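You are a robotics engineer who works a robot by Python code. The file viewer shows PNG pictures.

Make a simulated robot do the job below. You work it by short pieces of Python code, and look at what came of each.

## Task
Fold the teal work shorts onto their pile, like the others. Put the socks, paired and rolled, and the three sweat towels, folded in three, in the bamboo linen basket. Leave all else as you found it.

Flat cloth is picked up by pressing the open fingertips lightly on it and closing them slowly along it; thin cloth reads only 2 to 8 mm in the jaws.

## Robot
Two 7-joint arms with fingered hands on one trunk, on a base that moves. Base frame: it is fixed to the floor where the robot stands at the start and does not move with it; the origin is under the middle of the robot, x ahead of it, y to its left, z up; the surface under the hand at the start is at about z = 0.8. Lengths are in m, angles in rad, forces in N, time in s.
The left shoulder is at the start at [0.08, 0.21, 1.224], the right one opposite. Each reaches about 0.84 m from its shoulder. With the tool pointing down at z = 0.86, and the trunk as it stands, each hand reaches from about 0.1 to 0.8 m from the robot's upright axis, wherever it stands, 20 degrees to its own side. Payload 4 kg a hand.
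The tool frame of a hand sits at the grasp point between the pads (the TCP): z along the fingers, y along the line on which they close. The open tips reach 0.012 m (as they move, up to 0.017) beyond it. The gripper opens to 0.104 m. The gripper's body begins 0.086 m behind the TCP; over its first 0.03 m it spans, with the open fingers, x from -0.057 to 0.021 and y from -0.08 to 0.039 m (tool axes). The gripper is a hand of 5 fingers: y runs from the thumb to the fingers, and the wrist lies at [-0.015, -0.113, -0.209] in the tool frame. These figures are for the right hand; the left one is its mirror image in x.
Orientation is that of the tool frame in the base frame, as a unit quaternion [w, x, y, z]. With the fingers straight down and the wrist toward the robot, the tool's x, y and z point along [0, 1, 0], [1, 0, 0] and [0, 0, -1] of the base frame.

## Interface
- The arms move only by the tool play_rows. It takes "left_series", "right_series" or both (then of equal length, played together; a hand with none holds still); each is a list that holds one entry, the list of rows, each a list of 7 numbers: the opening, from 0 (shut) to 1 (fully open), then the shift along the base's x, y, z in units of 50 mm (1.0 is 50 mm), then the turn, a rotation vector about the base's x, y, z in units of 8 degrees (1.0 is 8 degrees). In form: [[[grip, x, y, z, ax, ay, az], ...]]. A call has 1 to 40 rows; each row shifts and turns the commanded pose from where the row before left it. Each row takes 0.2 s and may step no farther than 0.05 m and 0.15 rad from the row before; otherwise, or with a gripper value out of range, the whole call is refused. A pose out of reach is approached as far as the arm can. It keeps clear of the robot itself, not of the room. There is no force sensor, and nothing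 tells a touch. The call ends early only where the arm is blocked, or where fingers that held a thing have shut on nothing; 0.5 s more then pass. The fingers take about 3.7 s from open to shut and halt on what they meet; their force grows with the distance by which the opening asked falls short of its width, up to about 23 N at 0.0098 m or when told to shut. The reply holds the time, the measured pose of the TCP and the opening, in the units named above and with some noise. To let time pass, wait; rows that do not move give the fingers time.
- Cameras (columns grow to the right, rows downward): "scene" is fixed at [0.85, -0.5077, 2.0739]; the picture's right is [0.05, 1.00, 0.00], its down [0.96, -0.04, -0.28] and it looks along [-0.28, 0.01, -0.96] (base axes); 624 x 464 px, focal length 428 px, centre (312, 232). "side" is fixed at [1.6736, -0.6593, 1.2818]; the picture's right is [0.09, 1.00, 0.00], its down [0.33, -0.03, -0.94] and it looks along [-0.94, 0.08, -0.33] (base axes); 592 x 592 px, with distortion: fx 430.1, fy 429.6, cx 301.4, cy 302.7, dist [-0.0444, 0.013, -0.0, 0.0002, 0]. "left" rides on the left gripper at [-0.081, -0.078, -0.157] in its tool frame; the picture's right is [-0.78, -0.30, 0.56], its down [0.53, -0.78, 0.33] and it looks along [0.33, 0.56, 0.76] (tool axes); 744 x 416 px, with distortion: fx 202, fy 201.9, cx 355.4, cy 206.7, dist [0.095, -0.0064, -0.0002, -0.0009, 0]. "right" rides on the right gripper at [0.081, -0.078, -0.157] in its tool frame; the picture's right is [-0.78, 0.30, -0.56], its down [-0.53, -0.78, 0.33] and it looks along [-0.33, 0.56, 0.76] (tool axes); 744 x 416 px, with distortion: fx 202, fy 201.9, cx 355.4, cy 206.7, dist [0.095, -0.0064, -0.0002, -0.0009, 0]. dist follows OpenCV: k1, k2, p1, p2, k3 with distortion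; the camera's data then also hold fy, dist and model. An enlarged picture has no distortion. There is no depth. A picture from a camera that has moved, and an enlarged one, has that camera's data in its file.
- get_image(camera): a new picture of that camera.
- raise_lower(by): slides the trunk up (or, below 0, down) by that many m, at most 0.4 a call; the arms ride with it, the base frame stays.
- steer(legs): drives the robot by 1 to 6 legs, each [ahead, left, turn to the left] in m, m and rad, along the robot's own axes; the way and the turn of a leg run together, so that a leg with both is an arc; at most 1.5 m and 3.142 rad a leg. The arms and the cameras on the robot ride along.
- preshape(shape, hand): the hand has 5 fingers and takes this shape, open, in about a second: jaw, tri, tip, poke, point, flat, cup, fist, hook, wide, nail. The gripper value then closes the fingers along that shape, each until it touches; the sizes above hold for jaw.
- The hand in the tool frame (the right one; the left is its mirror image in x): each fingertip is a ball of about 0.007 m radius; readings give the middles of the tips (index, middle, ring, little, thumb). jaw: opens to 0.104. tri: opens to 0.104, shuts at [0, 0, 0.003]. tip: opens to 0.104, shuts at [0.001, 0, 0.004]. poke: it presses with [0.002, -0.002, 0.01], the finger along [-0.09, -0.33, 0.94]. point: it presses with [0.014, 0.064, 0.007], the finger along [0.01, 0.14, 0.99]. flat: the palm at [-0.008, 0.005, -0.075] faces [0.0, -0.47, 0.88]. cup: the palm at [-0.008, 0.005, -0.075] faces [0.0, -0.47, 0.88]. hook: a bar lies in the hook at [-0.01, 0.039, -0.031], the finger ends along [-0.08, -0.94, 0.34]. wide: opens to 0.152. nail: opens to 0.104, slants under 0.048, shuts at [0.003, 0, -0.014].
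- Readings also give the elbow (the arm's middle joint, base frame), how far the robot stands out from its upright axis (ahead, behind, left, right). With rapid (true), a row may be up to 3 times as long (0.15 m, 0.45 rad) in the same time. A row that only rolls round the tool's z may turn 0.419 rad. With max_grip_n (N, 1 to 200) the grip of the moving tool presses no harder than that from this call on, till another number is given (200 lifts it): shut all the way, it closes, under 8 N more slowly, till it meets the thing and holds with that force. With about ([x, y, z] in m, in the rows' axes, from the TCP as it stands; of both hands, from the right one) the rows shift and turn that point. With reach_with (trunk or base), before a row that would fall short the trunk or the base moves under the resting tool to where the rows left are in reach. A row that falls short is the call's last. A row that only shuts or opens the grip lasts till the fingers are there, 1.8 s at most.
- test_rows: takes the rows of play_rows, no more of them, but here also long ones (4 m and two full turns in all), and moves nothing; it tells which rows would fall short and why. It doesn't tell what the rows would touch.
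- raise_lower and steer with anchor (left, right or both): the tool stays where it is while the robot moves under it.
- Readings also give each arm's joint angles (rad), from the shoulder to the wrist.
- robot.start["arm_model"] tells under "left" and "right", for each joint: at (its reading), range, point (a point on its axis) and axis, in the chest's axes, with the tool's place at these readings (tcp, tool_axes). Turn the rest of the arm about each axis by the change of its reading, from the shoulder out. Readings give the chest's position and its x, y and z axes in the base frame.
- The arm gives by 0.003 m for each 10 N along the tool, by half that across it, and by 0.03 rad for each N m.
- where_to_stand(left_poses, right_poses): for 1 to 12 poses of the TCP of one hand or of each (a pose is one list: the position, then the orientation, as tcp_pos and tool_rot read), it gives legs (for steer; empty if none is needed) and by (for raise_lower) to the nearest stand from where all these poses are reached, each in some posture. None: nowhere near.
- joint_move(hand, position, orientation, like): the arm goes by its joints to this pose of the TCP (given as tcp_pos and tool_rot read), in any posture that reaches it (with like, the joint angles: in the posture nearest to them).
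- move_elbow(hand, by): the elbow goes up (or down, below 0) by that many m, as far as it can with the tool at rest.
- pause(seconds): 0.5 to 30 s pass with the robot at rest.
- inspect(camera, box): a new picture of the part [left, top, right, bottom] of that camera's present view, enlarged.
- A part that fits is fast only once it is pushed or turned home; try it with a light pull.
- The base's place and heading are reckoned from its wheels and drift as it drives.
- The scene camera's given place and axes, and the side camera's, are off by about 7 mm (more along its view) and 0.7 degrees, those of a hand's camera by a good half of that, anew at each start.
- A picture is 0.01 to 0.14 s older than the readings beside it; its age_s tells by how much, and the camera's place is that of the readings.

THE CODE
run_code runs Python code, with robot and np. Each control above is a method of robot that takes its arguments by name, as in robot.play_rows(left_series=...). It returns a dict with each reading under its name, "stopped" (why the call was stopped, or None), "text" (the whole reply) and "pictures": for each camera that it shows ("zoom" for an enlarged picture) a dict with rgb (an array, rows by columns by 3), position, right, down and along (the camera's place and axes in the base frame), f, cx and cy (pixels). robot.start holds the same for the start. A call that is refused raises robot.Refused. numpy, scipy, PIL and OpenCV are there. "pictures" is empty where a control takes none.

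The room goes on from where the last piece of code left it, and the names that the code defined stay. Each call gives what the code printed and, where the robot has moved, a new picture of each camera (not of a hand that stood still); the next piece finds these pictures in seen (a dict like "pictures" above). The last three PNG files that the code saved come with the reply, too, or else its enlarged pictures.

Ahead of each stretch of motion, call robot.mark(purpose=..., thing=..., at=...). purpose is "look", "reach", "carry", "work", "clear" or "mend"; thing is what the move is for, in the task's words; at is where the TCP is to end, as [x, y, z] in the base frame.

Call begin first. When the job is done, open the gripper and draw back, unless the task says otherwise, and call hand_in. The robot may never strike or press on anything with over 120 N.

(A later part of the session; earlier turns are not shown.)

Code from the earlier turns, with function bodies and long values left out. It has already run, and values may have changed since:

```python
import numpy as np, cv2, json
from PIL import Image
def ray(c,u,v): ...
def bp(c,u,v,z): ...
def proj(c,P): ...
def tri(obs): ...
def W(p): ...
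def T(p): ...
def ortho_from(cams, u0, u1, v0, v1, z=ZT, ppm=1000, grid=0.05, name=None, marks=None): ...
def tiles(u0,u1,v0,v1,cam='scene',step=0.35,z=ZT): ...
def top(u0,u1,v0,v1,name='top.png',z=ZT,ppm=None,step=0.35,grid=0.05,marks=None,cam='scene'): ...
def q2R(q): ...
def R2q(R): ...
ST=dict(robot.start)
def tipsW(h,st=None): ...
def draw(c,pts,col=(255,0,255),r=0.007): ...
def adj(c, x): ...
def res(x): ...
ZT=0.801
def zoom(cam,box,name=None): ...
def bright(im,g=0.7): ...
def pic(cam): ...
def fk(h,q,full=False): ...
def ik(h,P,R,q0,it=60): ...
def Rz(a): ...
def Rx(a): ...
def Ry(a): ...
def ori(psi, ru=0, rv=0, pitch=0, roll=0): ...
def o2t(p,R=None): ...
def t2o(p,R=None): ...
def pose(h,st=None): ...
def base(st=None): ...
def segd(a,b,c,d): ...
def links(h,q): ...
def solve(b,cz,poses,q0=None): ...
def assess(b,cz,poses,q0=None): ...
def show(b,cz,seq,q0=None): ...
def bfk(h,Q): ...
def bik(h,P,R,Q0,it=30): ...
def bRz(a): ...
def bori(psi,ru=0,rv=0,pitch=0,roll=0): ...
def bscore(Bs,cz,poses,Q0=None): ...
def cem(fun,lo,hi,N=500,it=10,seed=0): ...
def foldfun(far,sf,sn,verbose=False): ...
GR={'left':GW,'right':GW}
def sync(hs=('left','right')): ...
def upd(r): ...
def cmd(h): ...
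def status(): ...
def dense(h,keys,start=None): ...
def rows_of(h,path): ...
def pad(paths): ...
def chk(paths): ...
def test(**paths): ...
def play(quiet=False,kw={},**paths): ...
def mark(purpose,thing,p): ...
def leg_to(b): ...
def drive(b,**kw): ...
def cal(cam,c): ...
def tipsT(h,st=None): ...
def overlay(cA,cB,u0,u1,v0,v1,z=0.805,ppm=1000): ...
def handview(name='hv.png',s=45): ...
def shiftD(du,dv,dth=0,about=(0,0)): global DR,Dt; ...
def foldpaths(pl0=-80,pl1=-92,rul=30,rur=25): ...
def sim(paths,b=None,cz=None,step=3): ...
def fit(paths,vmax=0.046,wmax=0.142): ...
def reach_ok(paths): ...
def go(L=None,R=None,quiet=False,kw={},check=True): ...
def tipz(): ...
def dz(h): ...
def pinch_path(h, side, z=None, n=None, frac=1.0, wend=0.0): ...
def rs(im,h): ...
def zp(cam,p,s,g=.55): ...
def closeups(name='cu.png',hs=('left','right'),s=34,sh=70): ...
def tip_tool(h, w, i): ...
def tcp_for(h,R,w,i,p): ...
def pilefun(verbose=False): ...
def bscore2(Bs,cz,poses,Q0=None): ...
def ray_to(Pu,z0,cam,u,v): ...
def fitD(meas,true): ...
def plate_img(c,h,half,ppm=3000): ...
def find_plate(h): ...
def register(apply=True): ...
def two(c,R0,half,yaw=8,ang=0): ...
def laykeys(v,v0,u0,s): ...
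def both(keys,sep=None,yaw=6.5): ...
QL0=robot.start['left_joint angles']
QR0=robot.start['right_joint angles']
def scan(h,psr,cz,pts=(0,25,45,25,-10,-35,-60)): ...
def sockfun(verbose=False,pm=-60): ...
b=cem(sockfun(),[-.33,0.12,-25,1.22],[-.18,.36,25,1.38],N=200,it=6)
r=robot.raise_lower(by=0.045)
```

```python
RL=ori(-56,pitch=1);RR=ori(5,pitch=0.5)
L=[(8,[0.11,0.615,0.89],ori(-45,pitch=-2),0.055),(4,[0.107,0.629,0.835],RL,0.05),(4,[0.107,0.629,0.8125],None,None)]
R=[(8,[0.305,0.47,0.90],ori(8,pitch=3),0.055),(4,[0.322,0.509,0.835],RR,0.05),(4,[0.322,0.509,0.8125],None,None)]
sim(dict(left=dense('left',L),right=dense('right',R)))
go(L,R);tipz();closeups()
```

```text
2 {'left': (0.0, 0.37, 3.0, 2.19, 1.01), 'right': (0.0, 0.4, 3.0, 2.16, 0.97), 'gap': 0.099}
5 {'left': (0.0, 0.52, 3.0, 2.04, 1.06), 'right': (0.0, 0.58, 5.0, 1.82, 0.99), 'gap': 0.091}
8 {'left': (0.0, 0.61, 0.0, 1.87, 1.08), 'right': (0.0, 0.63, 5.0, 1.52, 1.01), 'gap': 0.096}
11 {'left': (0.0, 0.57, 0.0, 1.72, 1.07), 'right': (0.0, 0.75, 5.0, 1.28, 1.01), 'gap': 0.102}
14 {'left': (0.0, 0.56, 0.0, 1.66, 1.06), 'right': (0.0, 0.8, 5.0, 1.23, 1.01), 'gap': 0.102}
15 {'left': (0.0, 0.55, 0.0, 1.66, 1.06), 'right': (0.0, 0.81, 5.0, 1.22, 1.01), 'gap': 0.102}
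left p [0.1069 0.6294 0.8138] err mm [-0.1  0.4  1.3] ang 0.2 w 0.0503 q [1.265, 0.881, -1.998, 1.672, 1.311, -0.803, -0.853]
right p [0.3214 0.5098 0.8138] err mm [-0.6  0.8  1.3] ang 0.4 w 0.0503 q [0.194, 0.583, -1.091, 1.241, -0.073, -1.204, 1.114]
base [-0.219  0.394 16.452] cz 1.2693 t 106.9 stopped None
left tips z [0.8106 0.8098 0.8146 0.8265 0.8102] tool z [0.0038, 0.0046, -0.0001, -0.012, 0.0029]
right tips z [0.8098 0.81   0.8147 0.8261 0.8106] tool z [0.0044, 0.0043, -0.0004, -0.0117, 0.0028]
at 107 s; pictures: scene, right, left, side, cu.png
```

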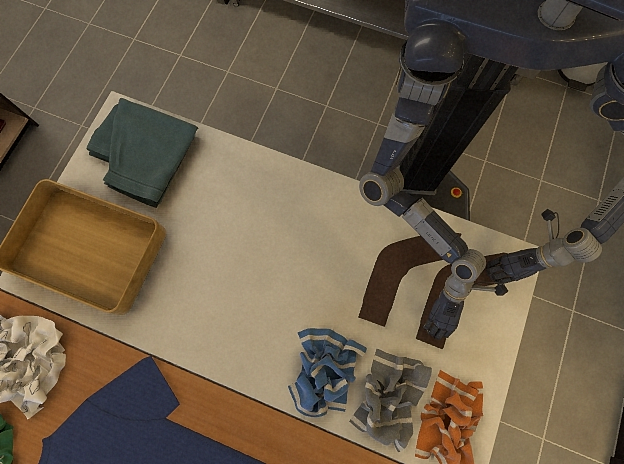

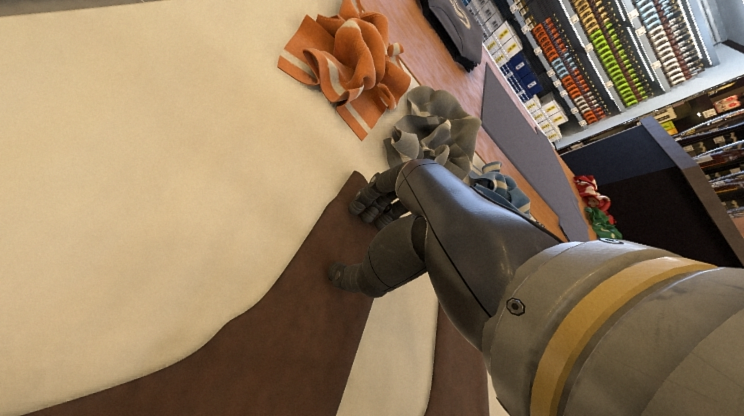

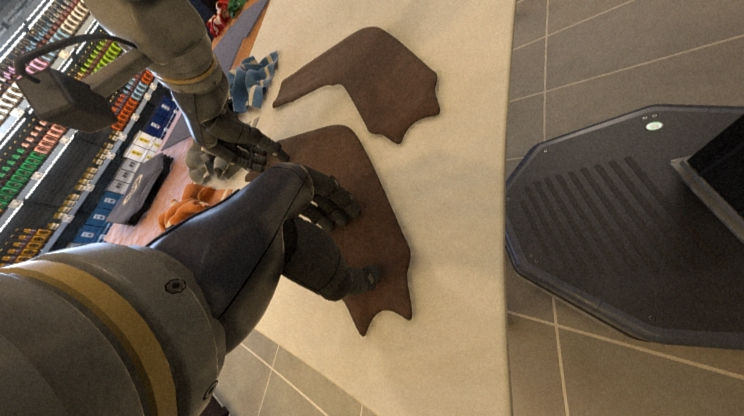

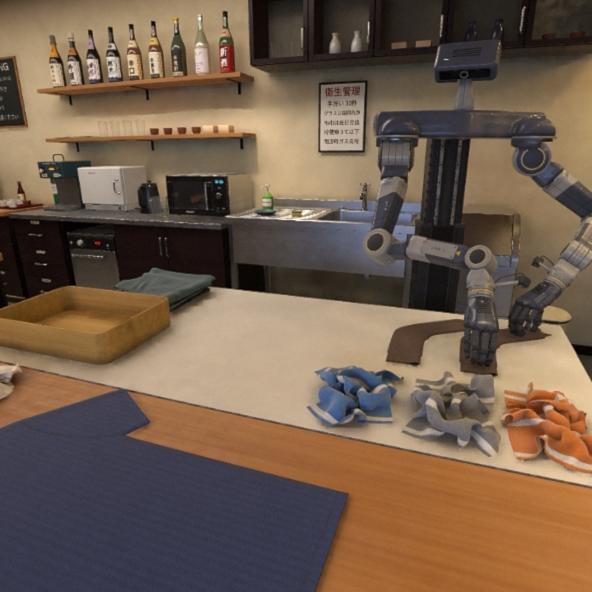

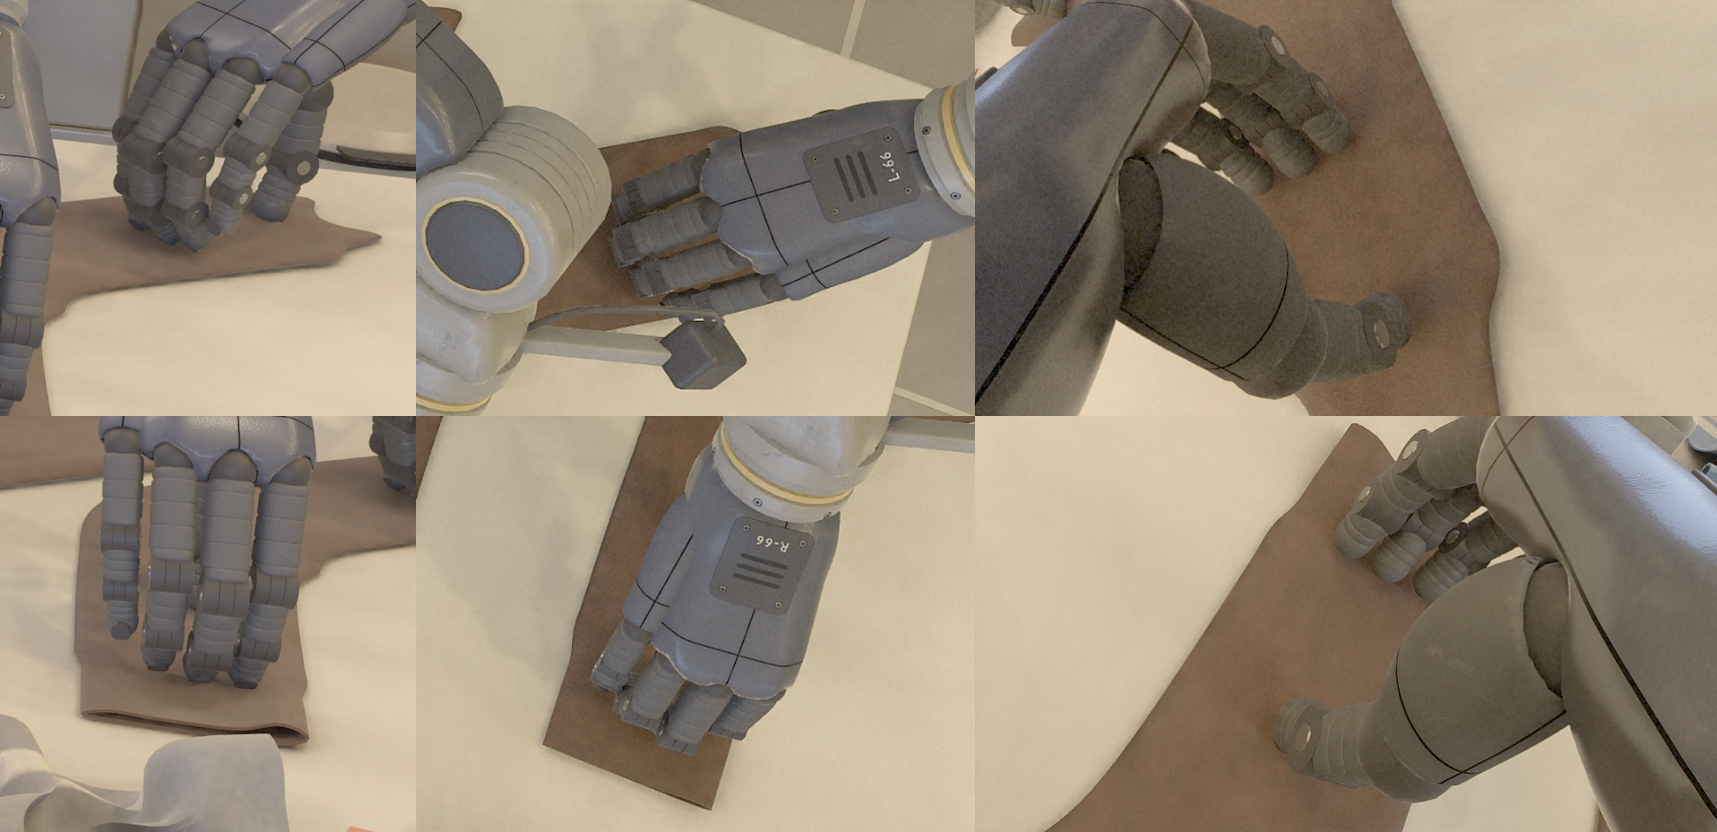

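```python
play(left=pinch_path('left',+1,0.812),right=pinch_path('right',-1,0.812),kw=dict(max_grip_n=10))
PL=cmd('left')[0].copy();PR=cmd('right')[0].copy()
if min(ST['left_grip_width'],ST['right_grip_width'])>0.002:
    mark('carry','socks',[0.30,0.33,0.82])
    go(L=[(8,PL+[-0.008,-0.015,0.095],None,None)],R=[(8,PR+[-0.008,-0.015,0.095],None,None)])
Image.fromarray(np.hstack([rs(zp('side',[0.22,0.55,0.86],60,.5),600),rs(zp('scene',[0.22,0.5,0.85],85,.6),600)])).save('a.png')
```

```text
left p [0.1192 0.6095 0.8128] err mm [-0.1 -1.2  0.8] ang 0.2 w 0.0063 q [1.182, 0.86, -1.976, 1.655, 1.26, -0.787, -0.773]
right p [0.2994 0.5079 0.8126] err mm [-0.7  0.8  0.6] ang 0.5 w 0.0104 q [0.216, 0.524, -1.112, 1.311, -0.126, -1.239, 1.126]
base [-0.219  0.394 16.452] cz 1.2694 t 111.2 stopped None
left p [0.1114 0.5941 0.9071] err mm [ 0.1 -1.7  0.1] ang 0.1 w 0.0062 q [1.161, 0.979, -1.833, 1.922, 1.236, -0.962, -0.515]
right p [0.2914 0.4918 0.9071] err mm [-0.7 -0.3  0.1] ang 0.5 w 0.0104 q [0.264, 0.592, -1.065, 1.588, -0.035, -1.522, 1.005]
base [-0.219  0.394 16.452] cz 1.2693 t 113.7 stopped None
at 114 s; pictures: scene, right, left, side, a.png
```

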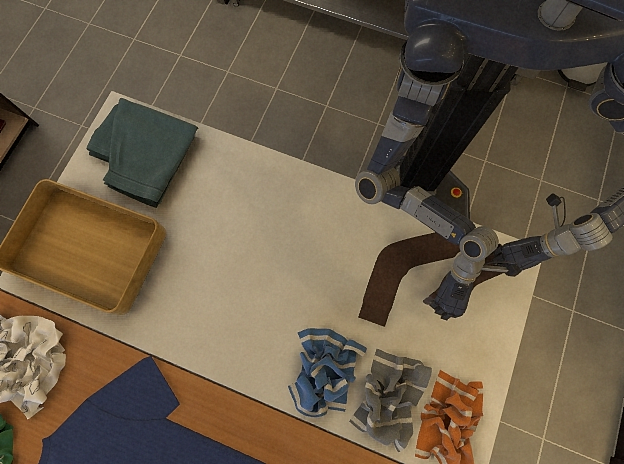

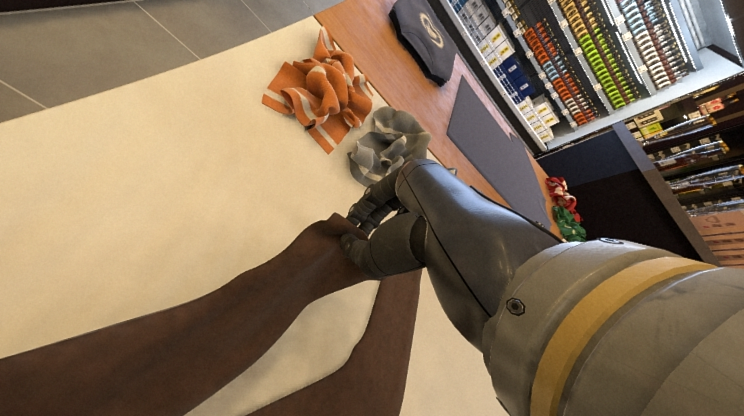

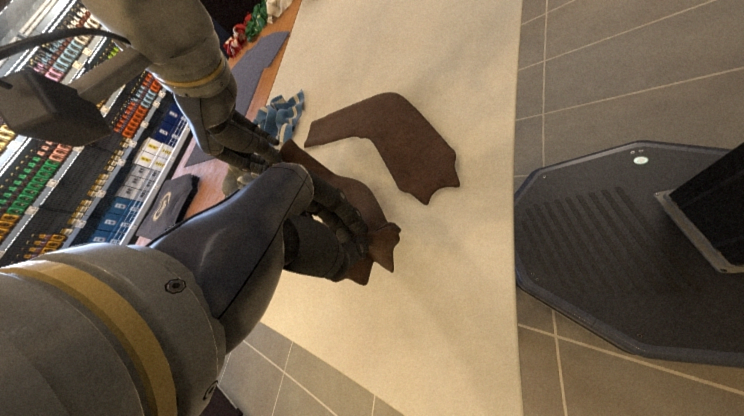

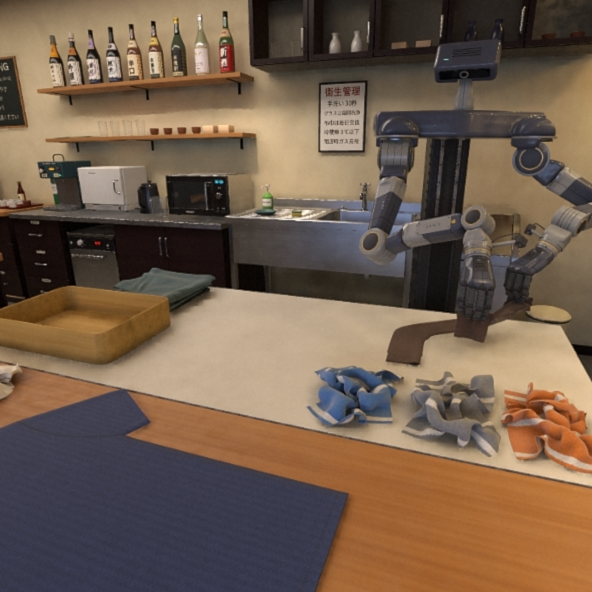

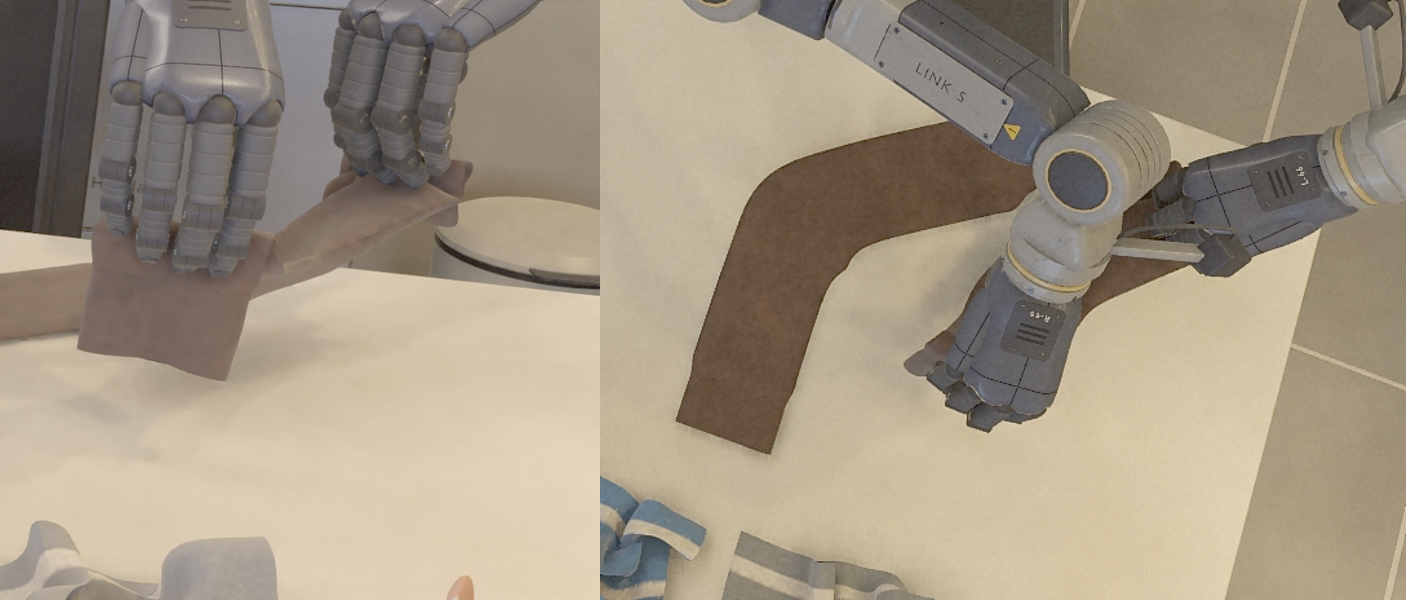

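```python
drive(base()+[0,-0.19,0]);register()
Image.fromarray(np.hstack([rs(zp('side',[0.22,0.38,0.86],55,.5),600),rs(zp('scene',[0.22,0.38,0.85],80,.6),600)])).save('a.png')
Image.fromarray(np.vstack([rs(zp('left',[0.15,0.37,0.86],120,.45),560),rs(zp('right',[0.22,0.35,0.86],150,.45),560)])).save('b.png')
```

```text
left p [0.1113 0.4038 0.9073] err mm [0. 0. 0.] ang 0.0 w 0.0062 q [1.161, 0.979, -1.833, 1.922, 1.236, -0.962, -0.515]
right p [0.2914 0.3005 0.9068] err mm [0. 0. 0.] ang 0.0 w 0.0104 q [0.272, 0.583, -1.068, 1.593, -0.04, -1.513, 1.004]
base [-0.219  0.206 16.223] cz 1.2694 t 116.1 stopped None
left off mm [0.6 4. ] ncc 0.9
right off mm [-0.5  6.1] ncc 0.9
shift [0.0001 0.0051] turn 0.24749695210896508
at 116 s; pictures: scene, right, left, side, a.png, b.png
```

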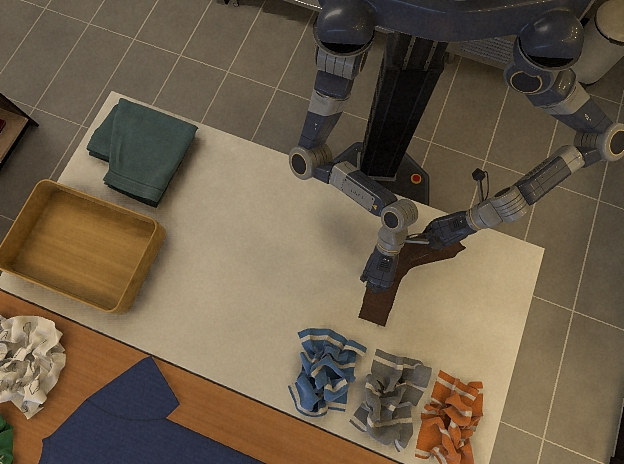

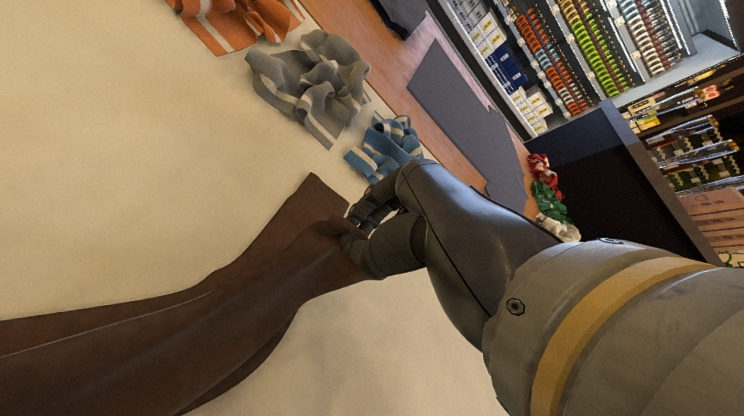

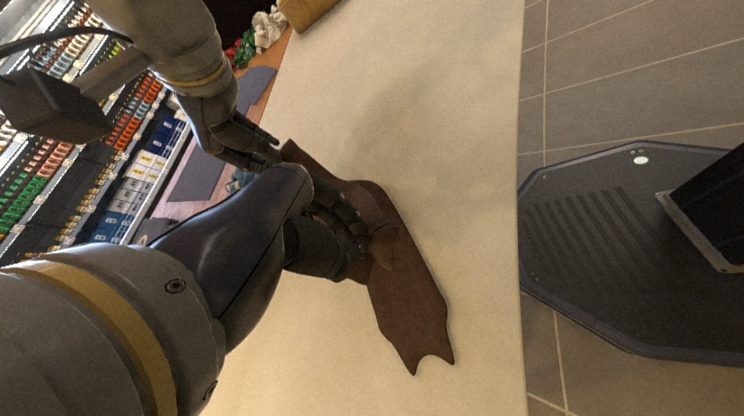

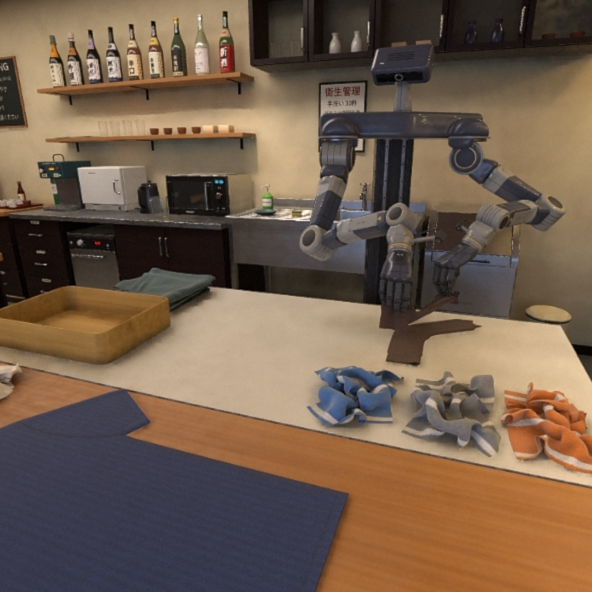

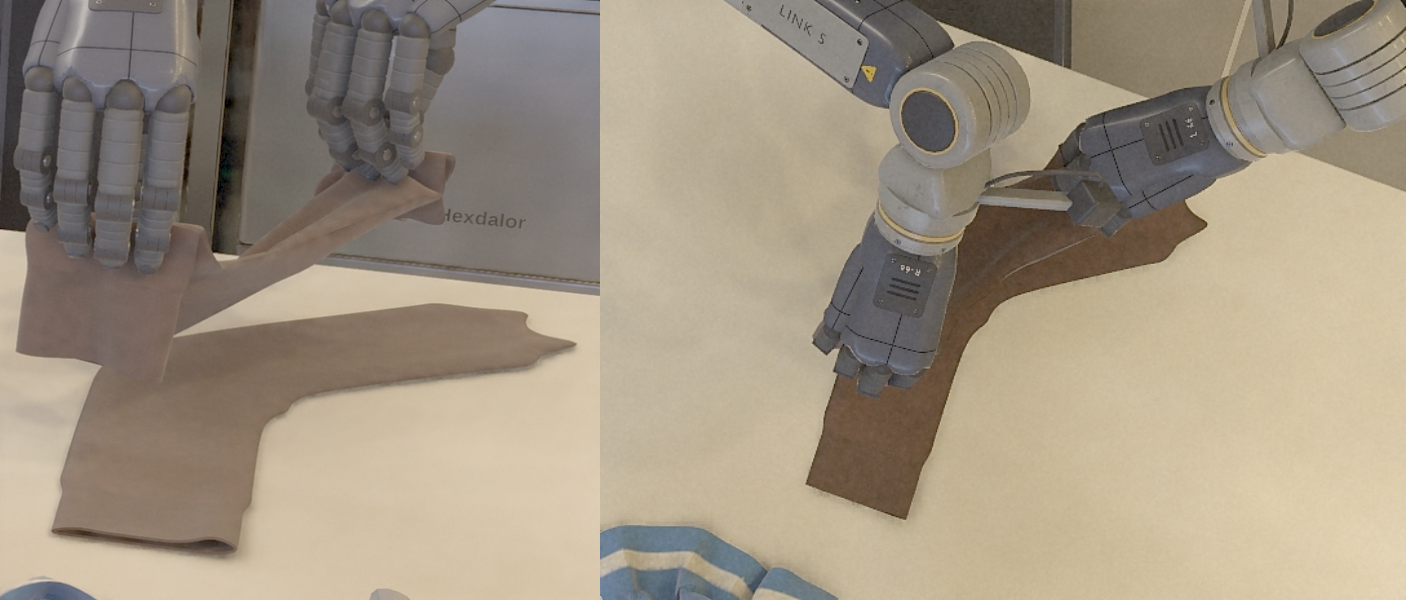

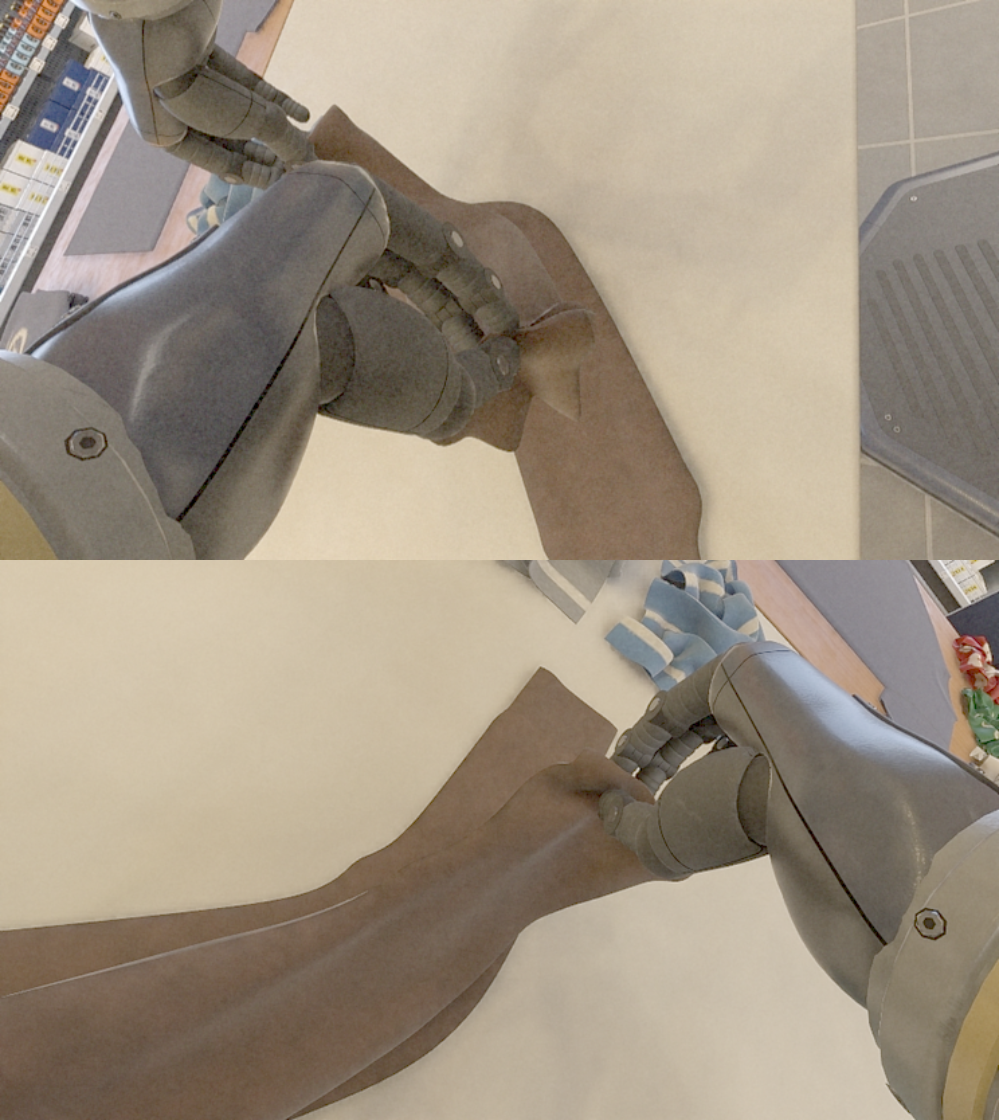

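```python
go(L=[(7,[0.116,0.414,0.868],ori(-56,pitch=-25),None)],R=[(7,[0.312,0.318,0.870],ori(3,pitch=42),None)])
Image.fromarray(np.hstack([rs(zp('side',[0.24,0.38,0.84],50,.5),600),rs(zp('scene',[0.24,0.38,0.85],80,.6),600)])).save('a.png')
Image.fromarray(np.vstack([rs(zp('left',[0.15,0.37,0.84],120,.45),560),rs(zp('right',[0.26,0.35,0.83],150,.45),560)])).save('b.png')
```

```text
left p [0.1167 0.4149 0.868 ] err mm [0.7 0.9 0. ] ang 0.3 w 0.006 q [0.695, 1.065, -1.777, 1.723, 1.066, -1.265, -0.162]
right p [0.3127 0.3187 0.8698] err mm [ 0.7  0.7 -0.2] ang 0.2 w 0.0099 q [0.37, 0.316, -1.419, 1.335, -1.122, -1.194, 1.689]
base [-0.219  0.209 16.585] cz 1.2696 t 118.3 stopped None
at 120 s; pictures: scene, right, left, side, a.png, b.png
```

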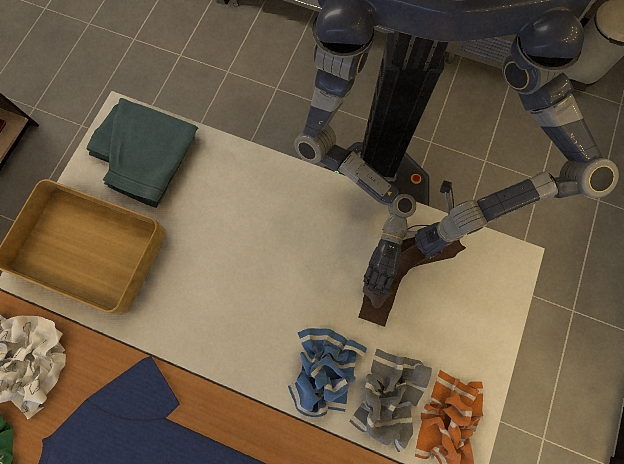

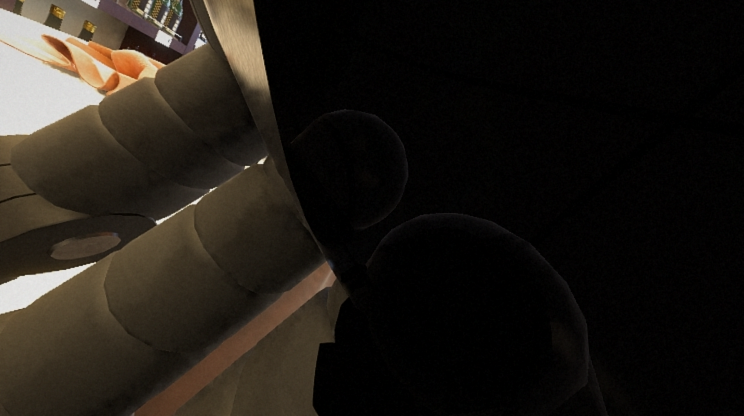

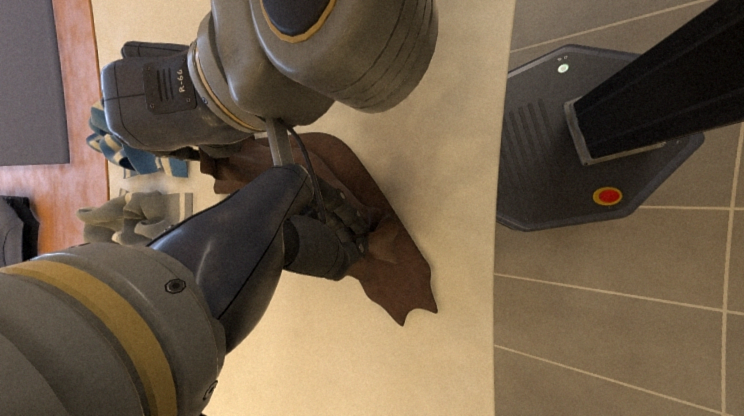

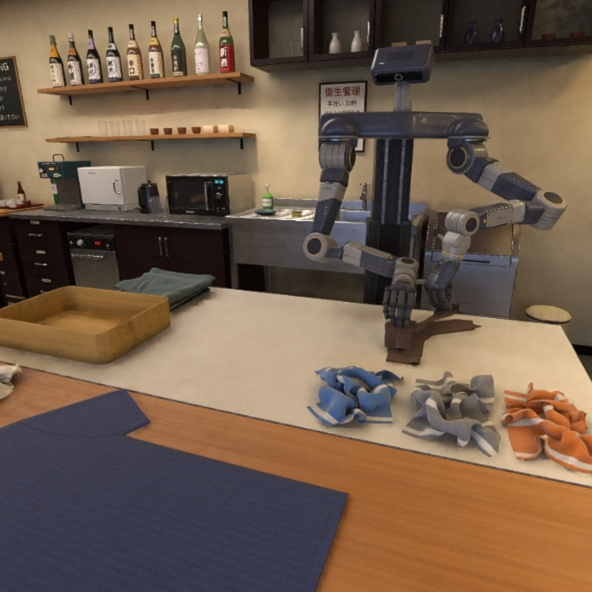

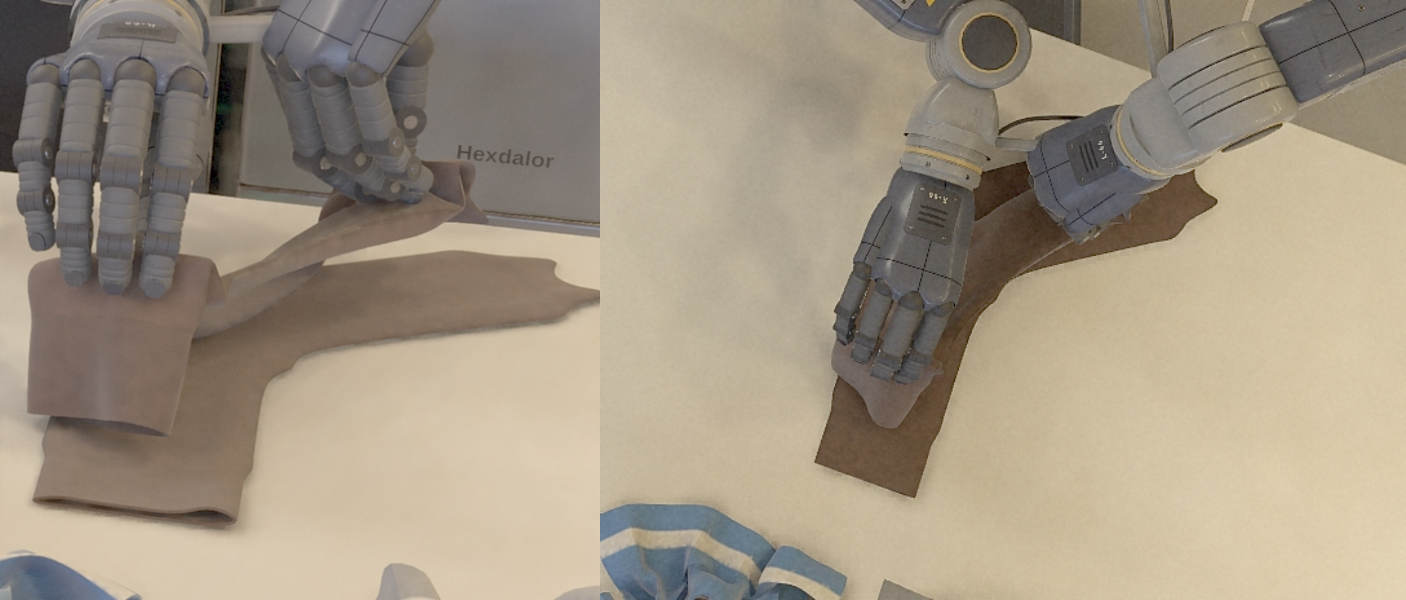

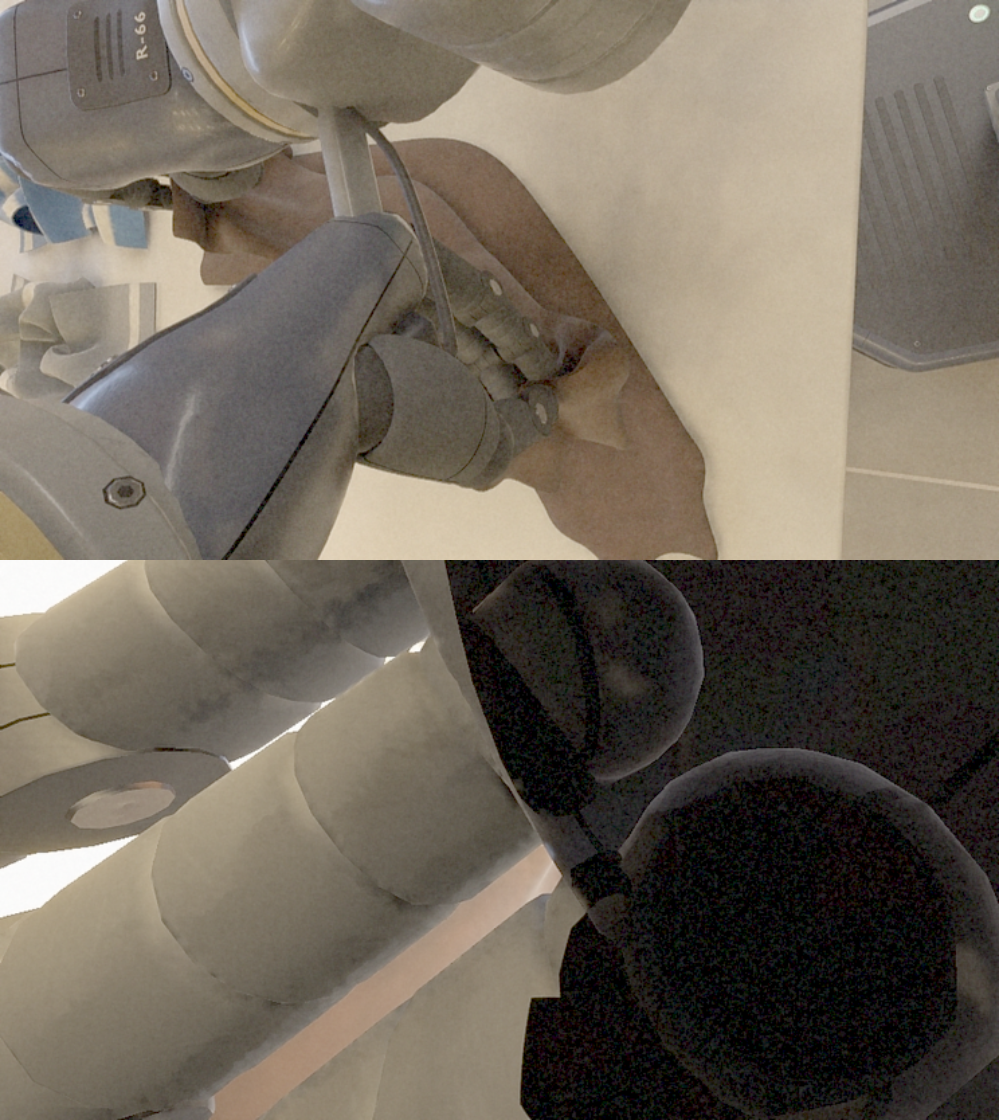

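```python
def spheres(h,p,R,w):
    s=1 if h=='right' else -1;S=[]
    for x,dz_ in((0.006,0),(-0.011,0),(-0.028,-.004),(-0.044,-.015)):
        S+=[(x,w/2+.007,.004+dz_,.007),(x,w/3+.028,-.02+dz_,.009),(x,w/5+.036,-.04+dz_*.5,.011),(x,w/10+.03,-.06,.011),(x,.024,-.08,.014)]
    S+=[(0,-w/2-.008,.003,.007),(0,-w/2.5-.02,-.025,.011),(0,-w/4-.03,-.05,.013),(0,-.04,-.075,.019)]
    S+=[(0.003,0,-.095,.022),(-.035,0,-.095,.022),(-.015,-.03,-.112,.033),(-.015,-.056,-.133,.037),(-.015,-.082,-.168,.038),(-.015,-.113,-.209,.055),(.081,-.078,-.157,.024),(.045,-.078,-.16,.012)]
    S=np.array(S);S[:,0]*=s;return S[:,:3]@R.T+p,S[:,3]
def basket_d(X):
    q=np.abs(X[:,:2]-[0.516,-0.535])-np.array([0.14,0.2])+0.03
    d=np.linalg.norm(np.maximum(q,0),axis=1)+np.minimum(q.max(1),0)-0.03
    return np.hypot(np.maximum(np.abs(d+0.004)-0.004,0),np.maximum(X[:,2]-0.886,0))
def clear(paths,verbose=False):
    paths=pad(paths);n=len(next(iter(paths.values())));G=[];Z=[];Bk=[]
    for i in range(n):
        S={h:spheres(h,*(paths[h][i] if h in paths else (*cmd(h),GR[h]))) for h in('left','right')}
        G.append((np.linalg.norm(S['left'][0][:,None]-S['right'][0][None],axis=2)-S['left'][1][:,None]-S['right'][1][None]).min())
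        Z.append(min((S[h][0][:,2]-S[h][1]-ZT)[S[h][1]>.0075].min() for h in paths))
        Bk.append(min((basket_d(S[h][0])-S[h][1]).min() for h in paths))
    if verbose:print('gap',np.round(G,3))
    return np.array(G),np.array(Z),np.array(Bk)
def go(L=None,R=None,quiet=False,kw={},check=True,force=False):
    paths={}
    if L:paths['left']=dense('left',L)
    if R:paths['right']=dense('right',R)
    paths=fit(paths);G,Z,Bk=clear(paths)
    if not force and (G.min()<0.008 or Z.min()<0.001 or Bk.min()<0.004): raise RuntimeError(f'clearance: hands {G.min():.3f}@{G.argmin()} table {Z.min():.3f}@{Z.argmin()} basket {Bk.min():.3f}@{Bk.argmin()}; nothing moved')
    if check and not reach_ok(paths): raise RuntimeError('out of reach; nothing moved')
    return play(quiet=quiet,kw=kw,**paths)
L=[(7,[0.160,0.405,0.915],ori(-56,pitch=18),None),(3,[0.160,0.402,0.912],None,None),(6,[0.118,0.388,0.895],ori(-58,pitch=22),None),(5,[0.112,0.405,0.855],ori(-57,pitch=0),None)]
R=[(7,[0.357,0.327,0.878],ori(10,pitch=5),None),(3,[0.353,0.328,0.858],None,None),(6,[0.305,0.329,0.824],ori(10,pitch=0),None),(5,[0.302,0.330,0.820],ori(6,pitch=0),None)]
pp=dict(left=dense('left',L),right=dense('right',R));clear(pp,True);print([round(np.linalg.norm(a[0]-b[0]),3) for a,b in zip(*pp.values())]);print(reach_ok(pp))
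```

```text
gap [-0.025 -0.016  0.     0.015  0.028  0.036  0.038  0.036  0.031  0.025  0.021  0.018  0.018  0.019  0.021  0.023  0.026  0.028  0.027  0.027  0.031]
[np.float64(0.218), np.float64(0.217), np.float64(0.217), np.float64(0.216), np.float64(0.216), np.float64(0.216), np.float64(0.215), np.float64(0.215), np.float64(0.214), np.float64(0.214), np.float64(0.212), np.float64(0.211), np.float64(0.21), np.float64(0.209), np.float64(0.209), np.float64(0.209), np.float64(0.208), np.float64(0.208), np.float64(0.207), np.float64(0.207), np.float64(0.207)]
True
at 120 s; pictures: scene, side
```

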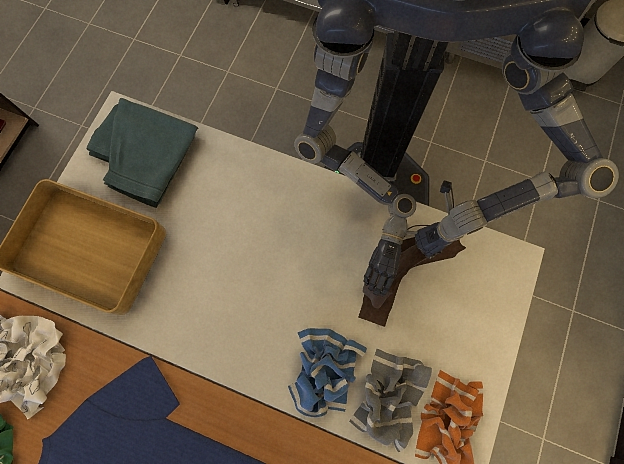

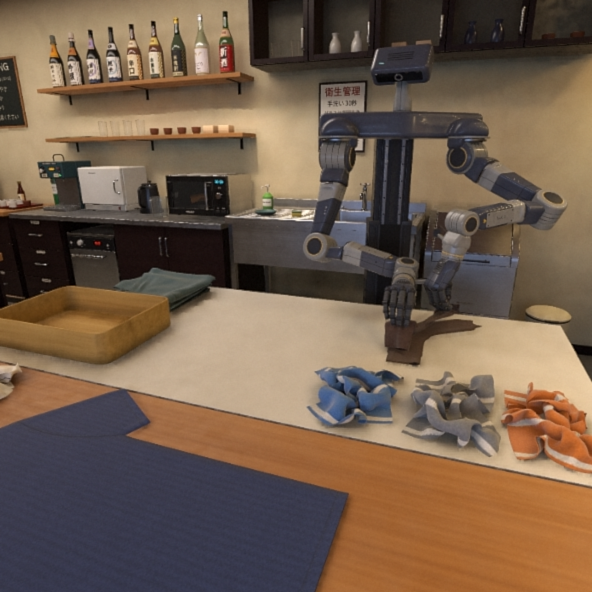

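```python
go([(7,[0.167,0.403,0.915],ori(-56,pitch=18),None),(3,[0.164,0.401,0.912],None,None),(6,[0.118,0.388,0.895],ori(-58,pitch=22),None)],
   [(7,[0.366,0.327,0.878],ori(10,pitch=7),None),(3,[0.360,0.328,0.858],None,None),(6,[0.307,0.329,0.826],ori(10,pitch=2),None)],force=True)
Image.fromarray(np.hstack([rs(zp('side',[0.24,0.38,0.84],50,.5),600),rs(zp('scene',[0.24,0.38,0.85],80,.6),600)])).save('a.png')
Image.fromarray(np.vstack([rs(zp('left',[0.15,0.37,0.84],120,.45),560),rs(zp('right',[0.26,0.35,0.83],150,.45),560)])).save('b.png')
```

```text
left p [0.1184 0.3891 0.8951] err mm [0.4 1.1 0.1] ang 0.1 w 0.0057 q [1.459, 0.738, -1.929, 1.792, 1.585, -0.866, -1.154]
right p [0.3071 0.3297 0.8257] err mm [ 0.1  0.7 -0.3] ang 0.3 w 0.0034 q [0.251, 0.557, -1.143, 1.333, -0.073, -1.204, 1.054]
base [-0.219  0.209 16.47 ] cz 1.2693 t 123.4 stopped None
at 124 s; pictures: scene, right, left, side, a.png, b.png
```

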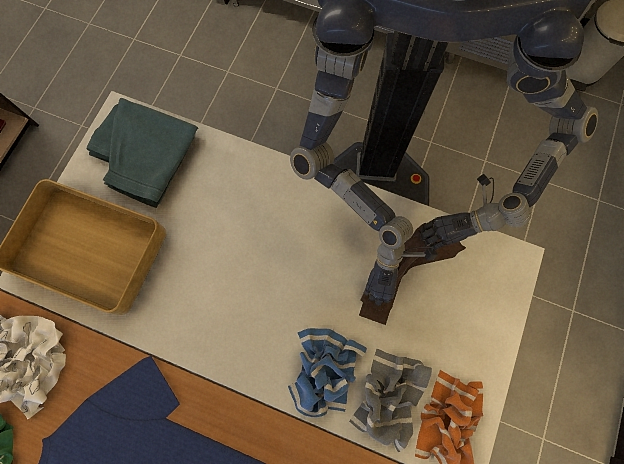

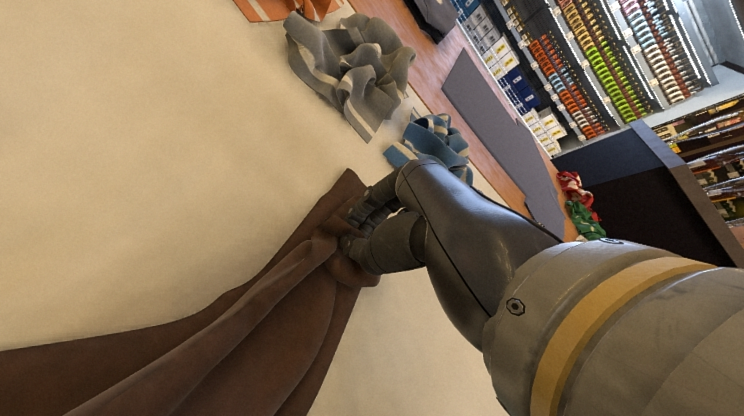

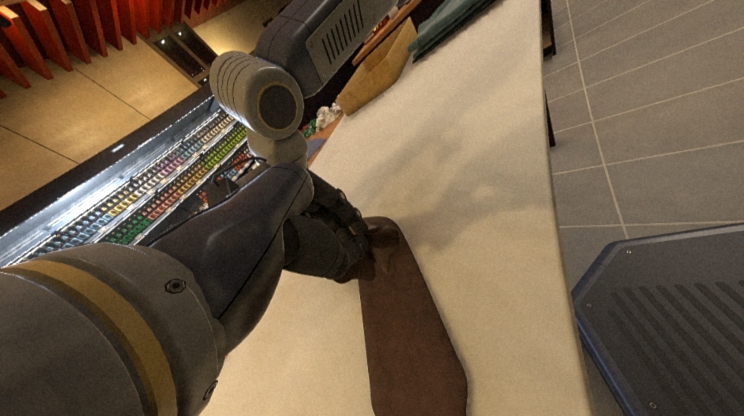

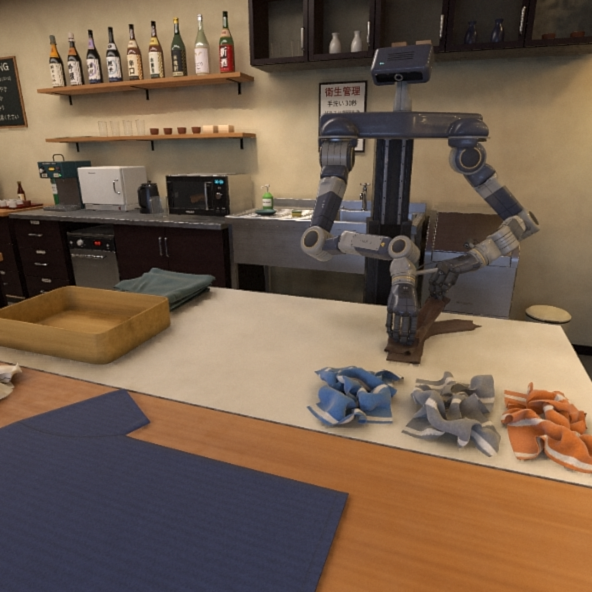

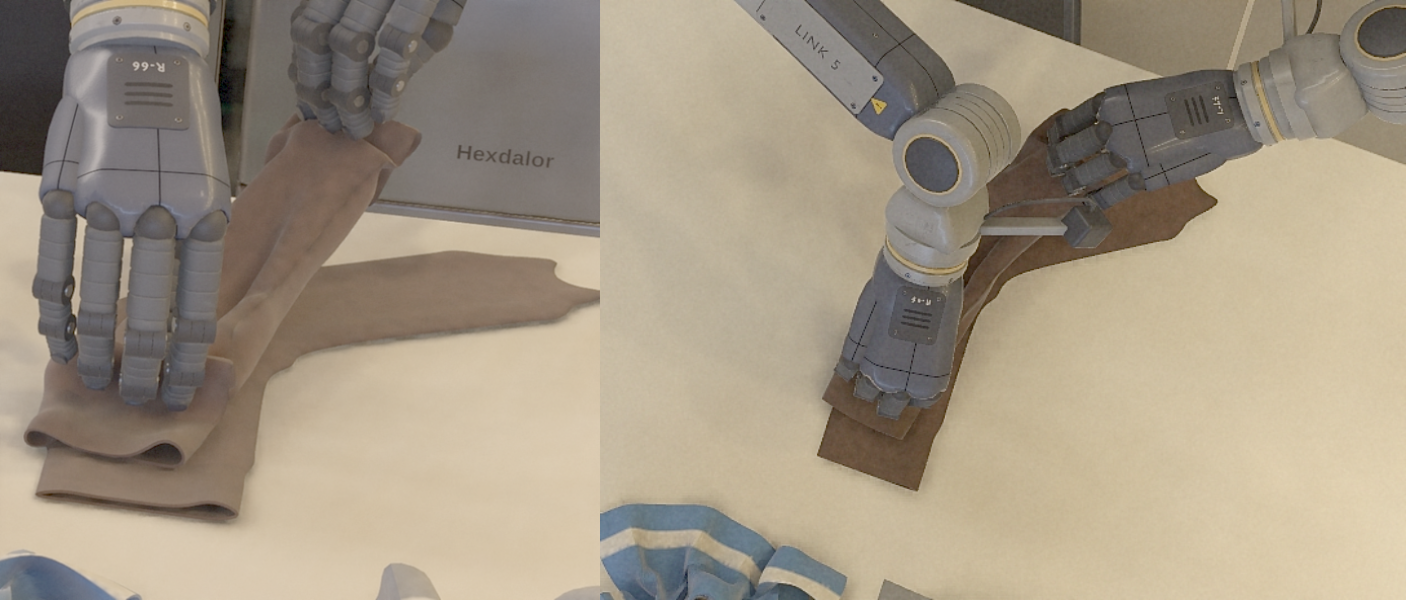

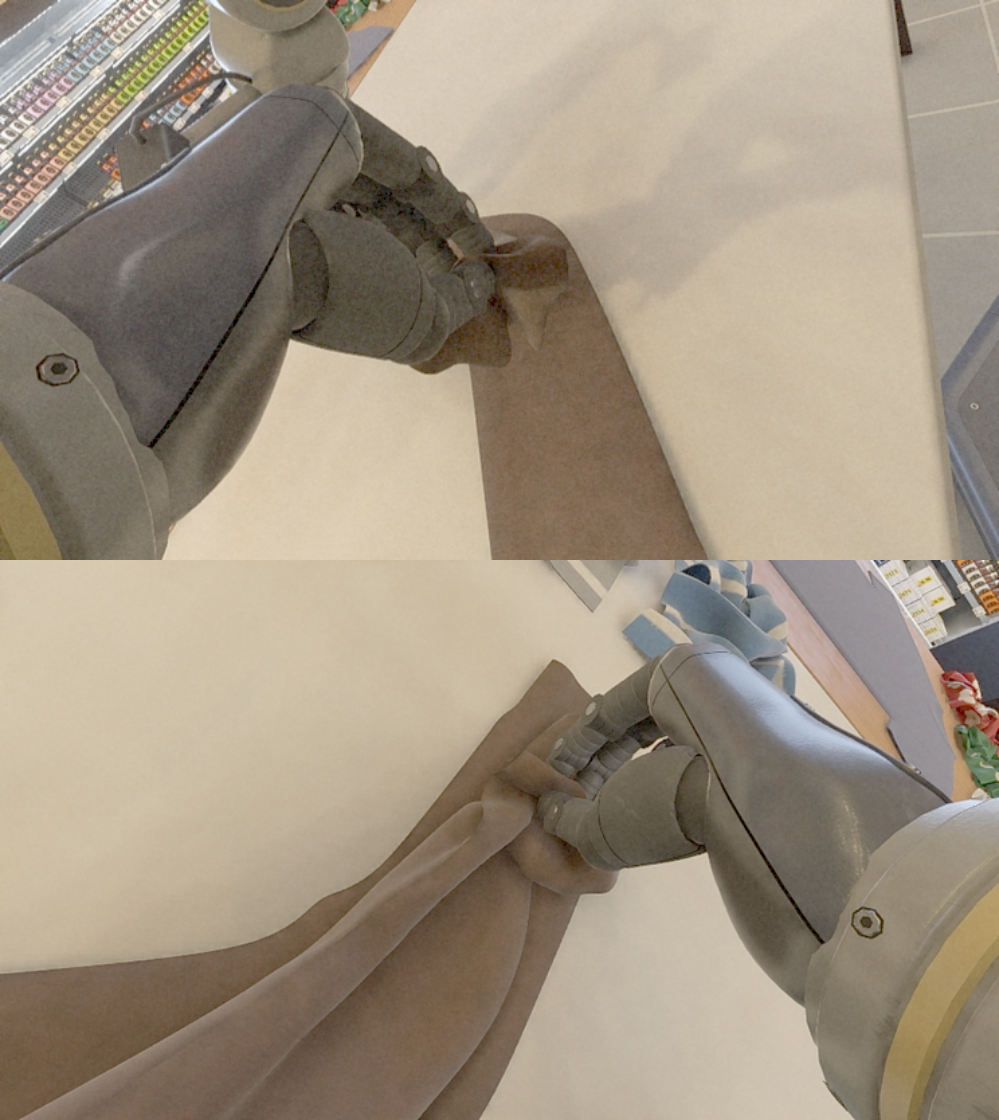

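```python
go([(5,[0.104,0.398,0.862],ori(-57,pitch=0),None),(5,[0.106,0.436,0.842],ori(-55,pitch=-22),None),(4,[0.114,0.428,0.822],ori(-55,pitch=-8),None)],
   [(5,[0.302,0.333,0.821],ori(10,pitch=0),None),(5,[0.299,0.337,0.8195],ori(8,pitch=0),None),(4,[0.300,0.337,0.819],ori(5),None)])
Image.fromarray(np.hstack([rs(zp('side',[0.24,0.38,0.83],50,.5),600),rs(zp('scene',[0.24,0.38,0.85],80,.6),600)])).save('a.png')
Image.fromarray(np.vstack([rs(zp('left',[0.15,0.37,0.82],130,.45),560),rs(zp('right',[0.26,0.35,0.82],150,.45),560)])).save('b.png')
```

```text
left p [0.1141 0.4293 0.8223] err mm [0.1 1.3 0.3] ang 0.1 w 0.0048 q [1.094, 0.845, -1.89, 1.705, 1.058, -0.979, -0.553]
right p [0.2999 0.3384 0.8188] err mm [-0.1  1.4 -0.2] ang 0.2 w 0.0034 q [0.155, 0.578, -1.103, 1.274, -0.077, -1.267, 1.159]
base [-0.219  0.209 16.585] cz 1.2699 t 126.9 stopped None
at 127 s; pictures: scene, right, left, side, a.png, b.png
```

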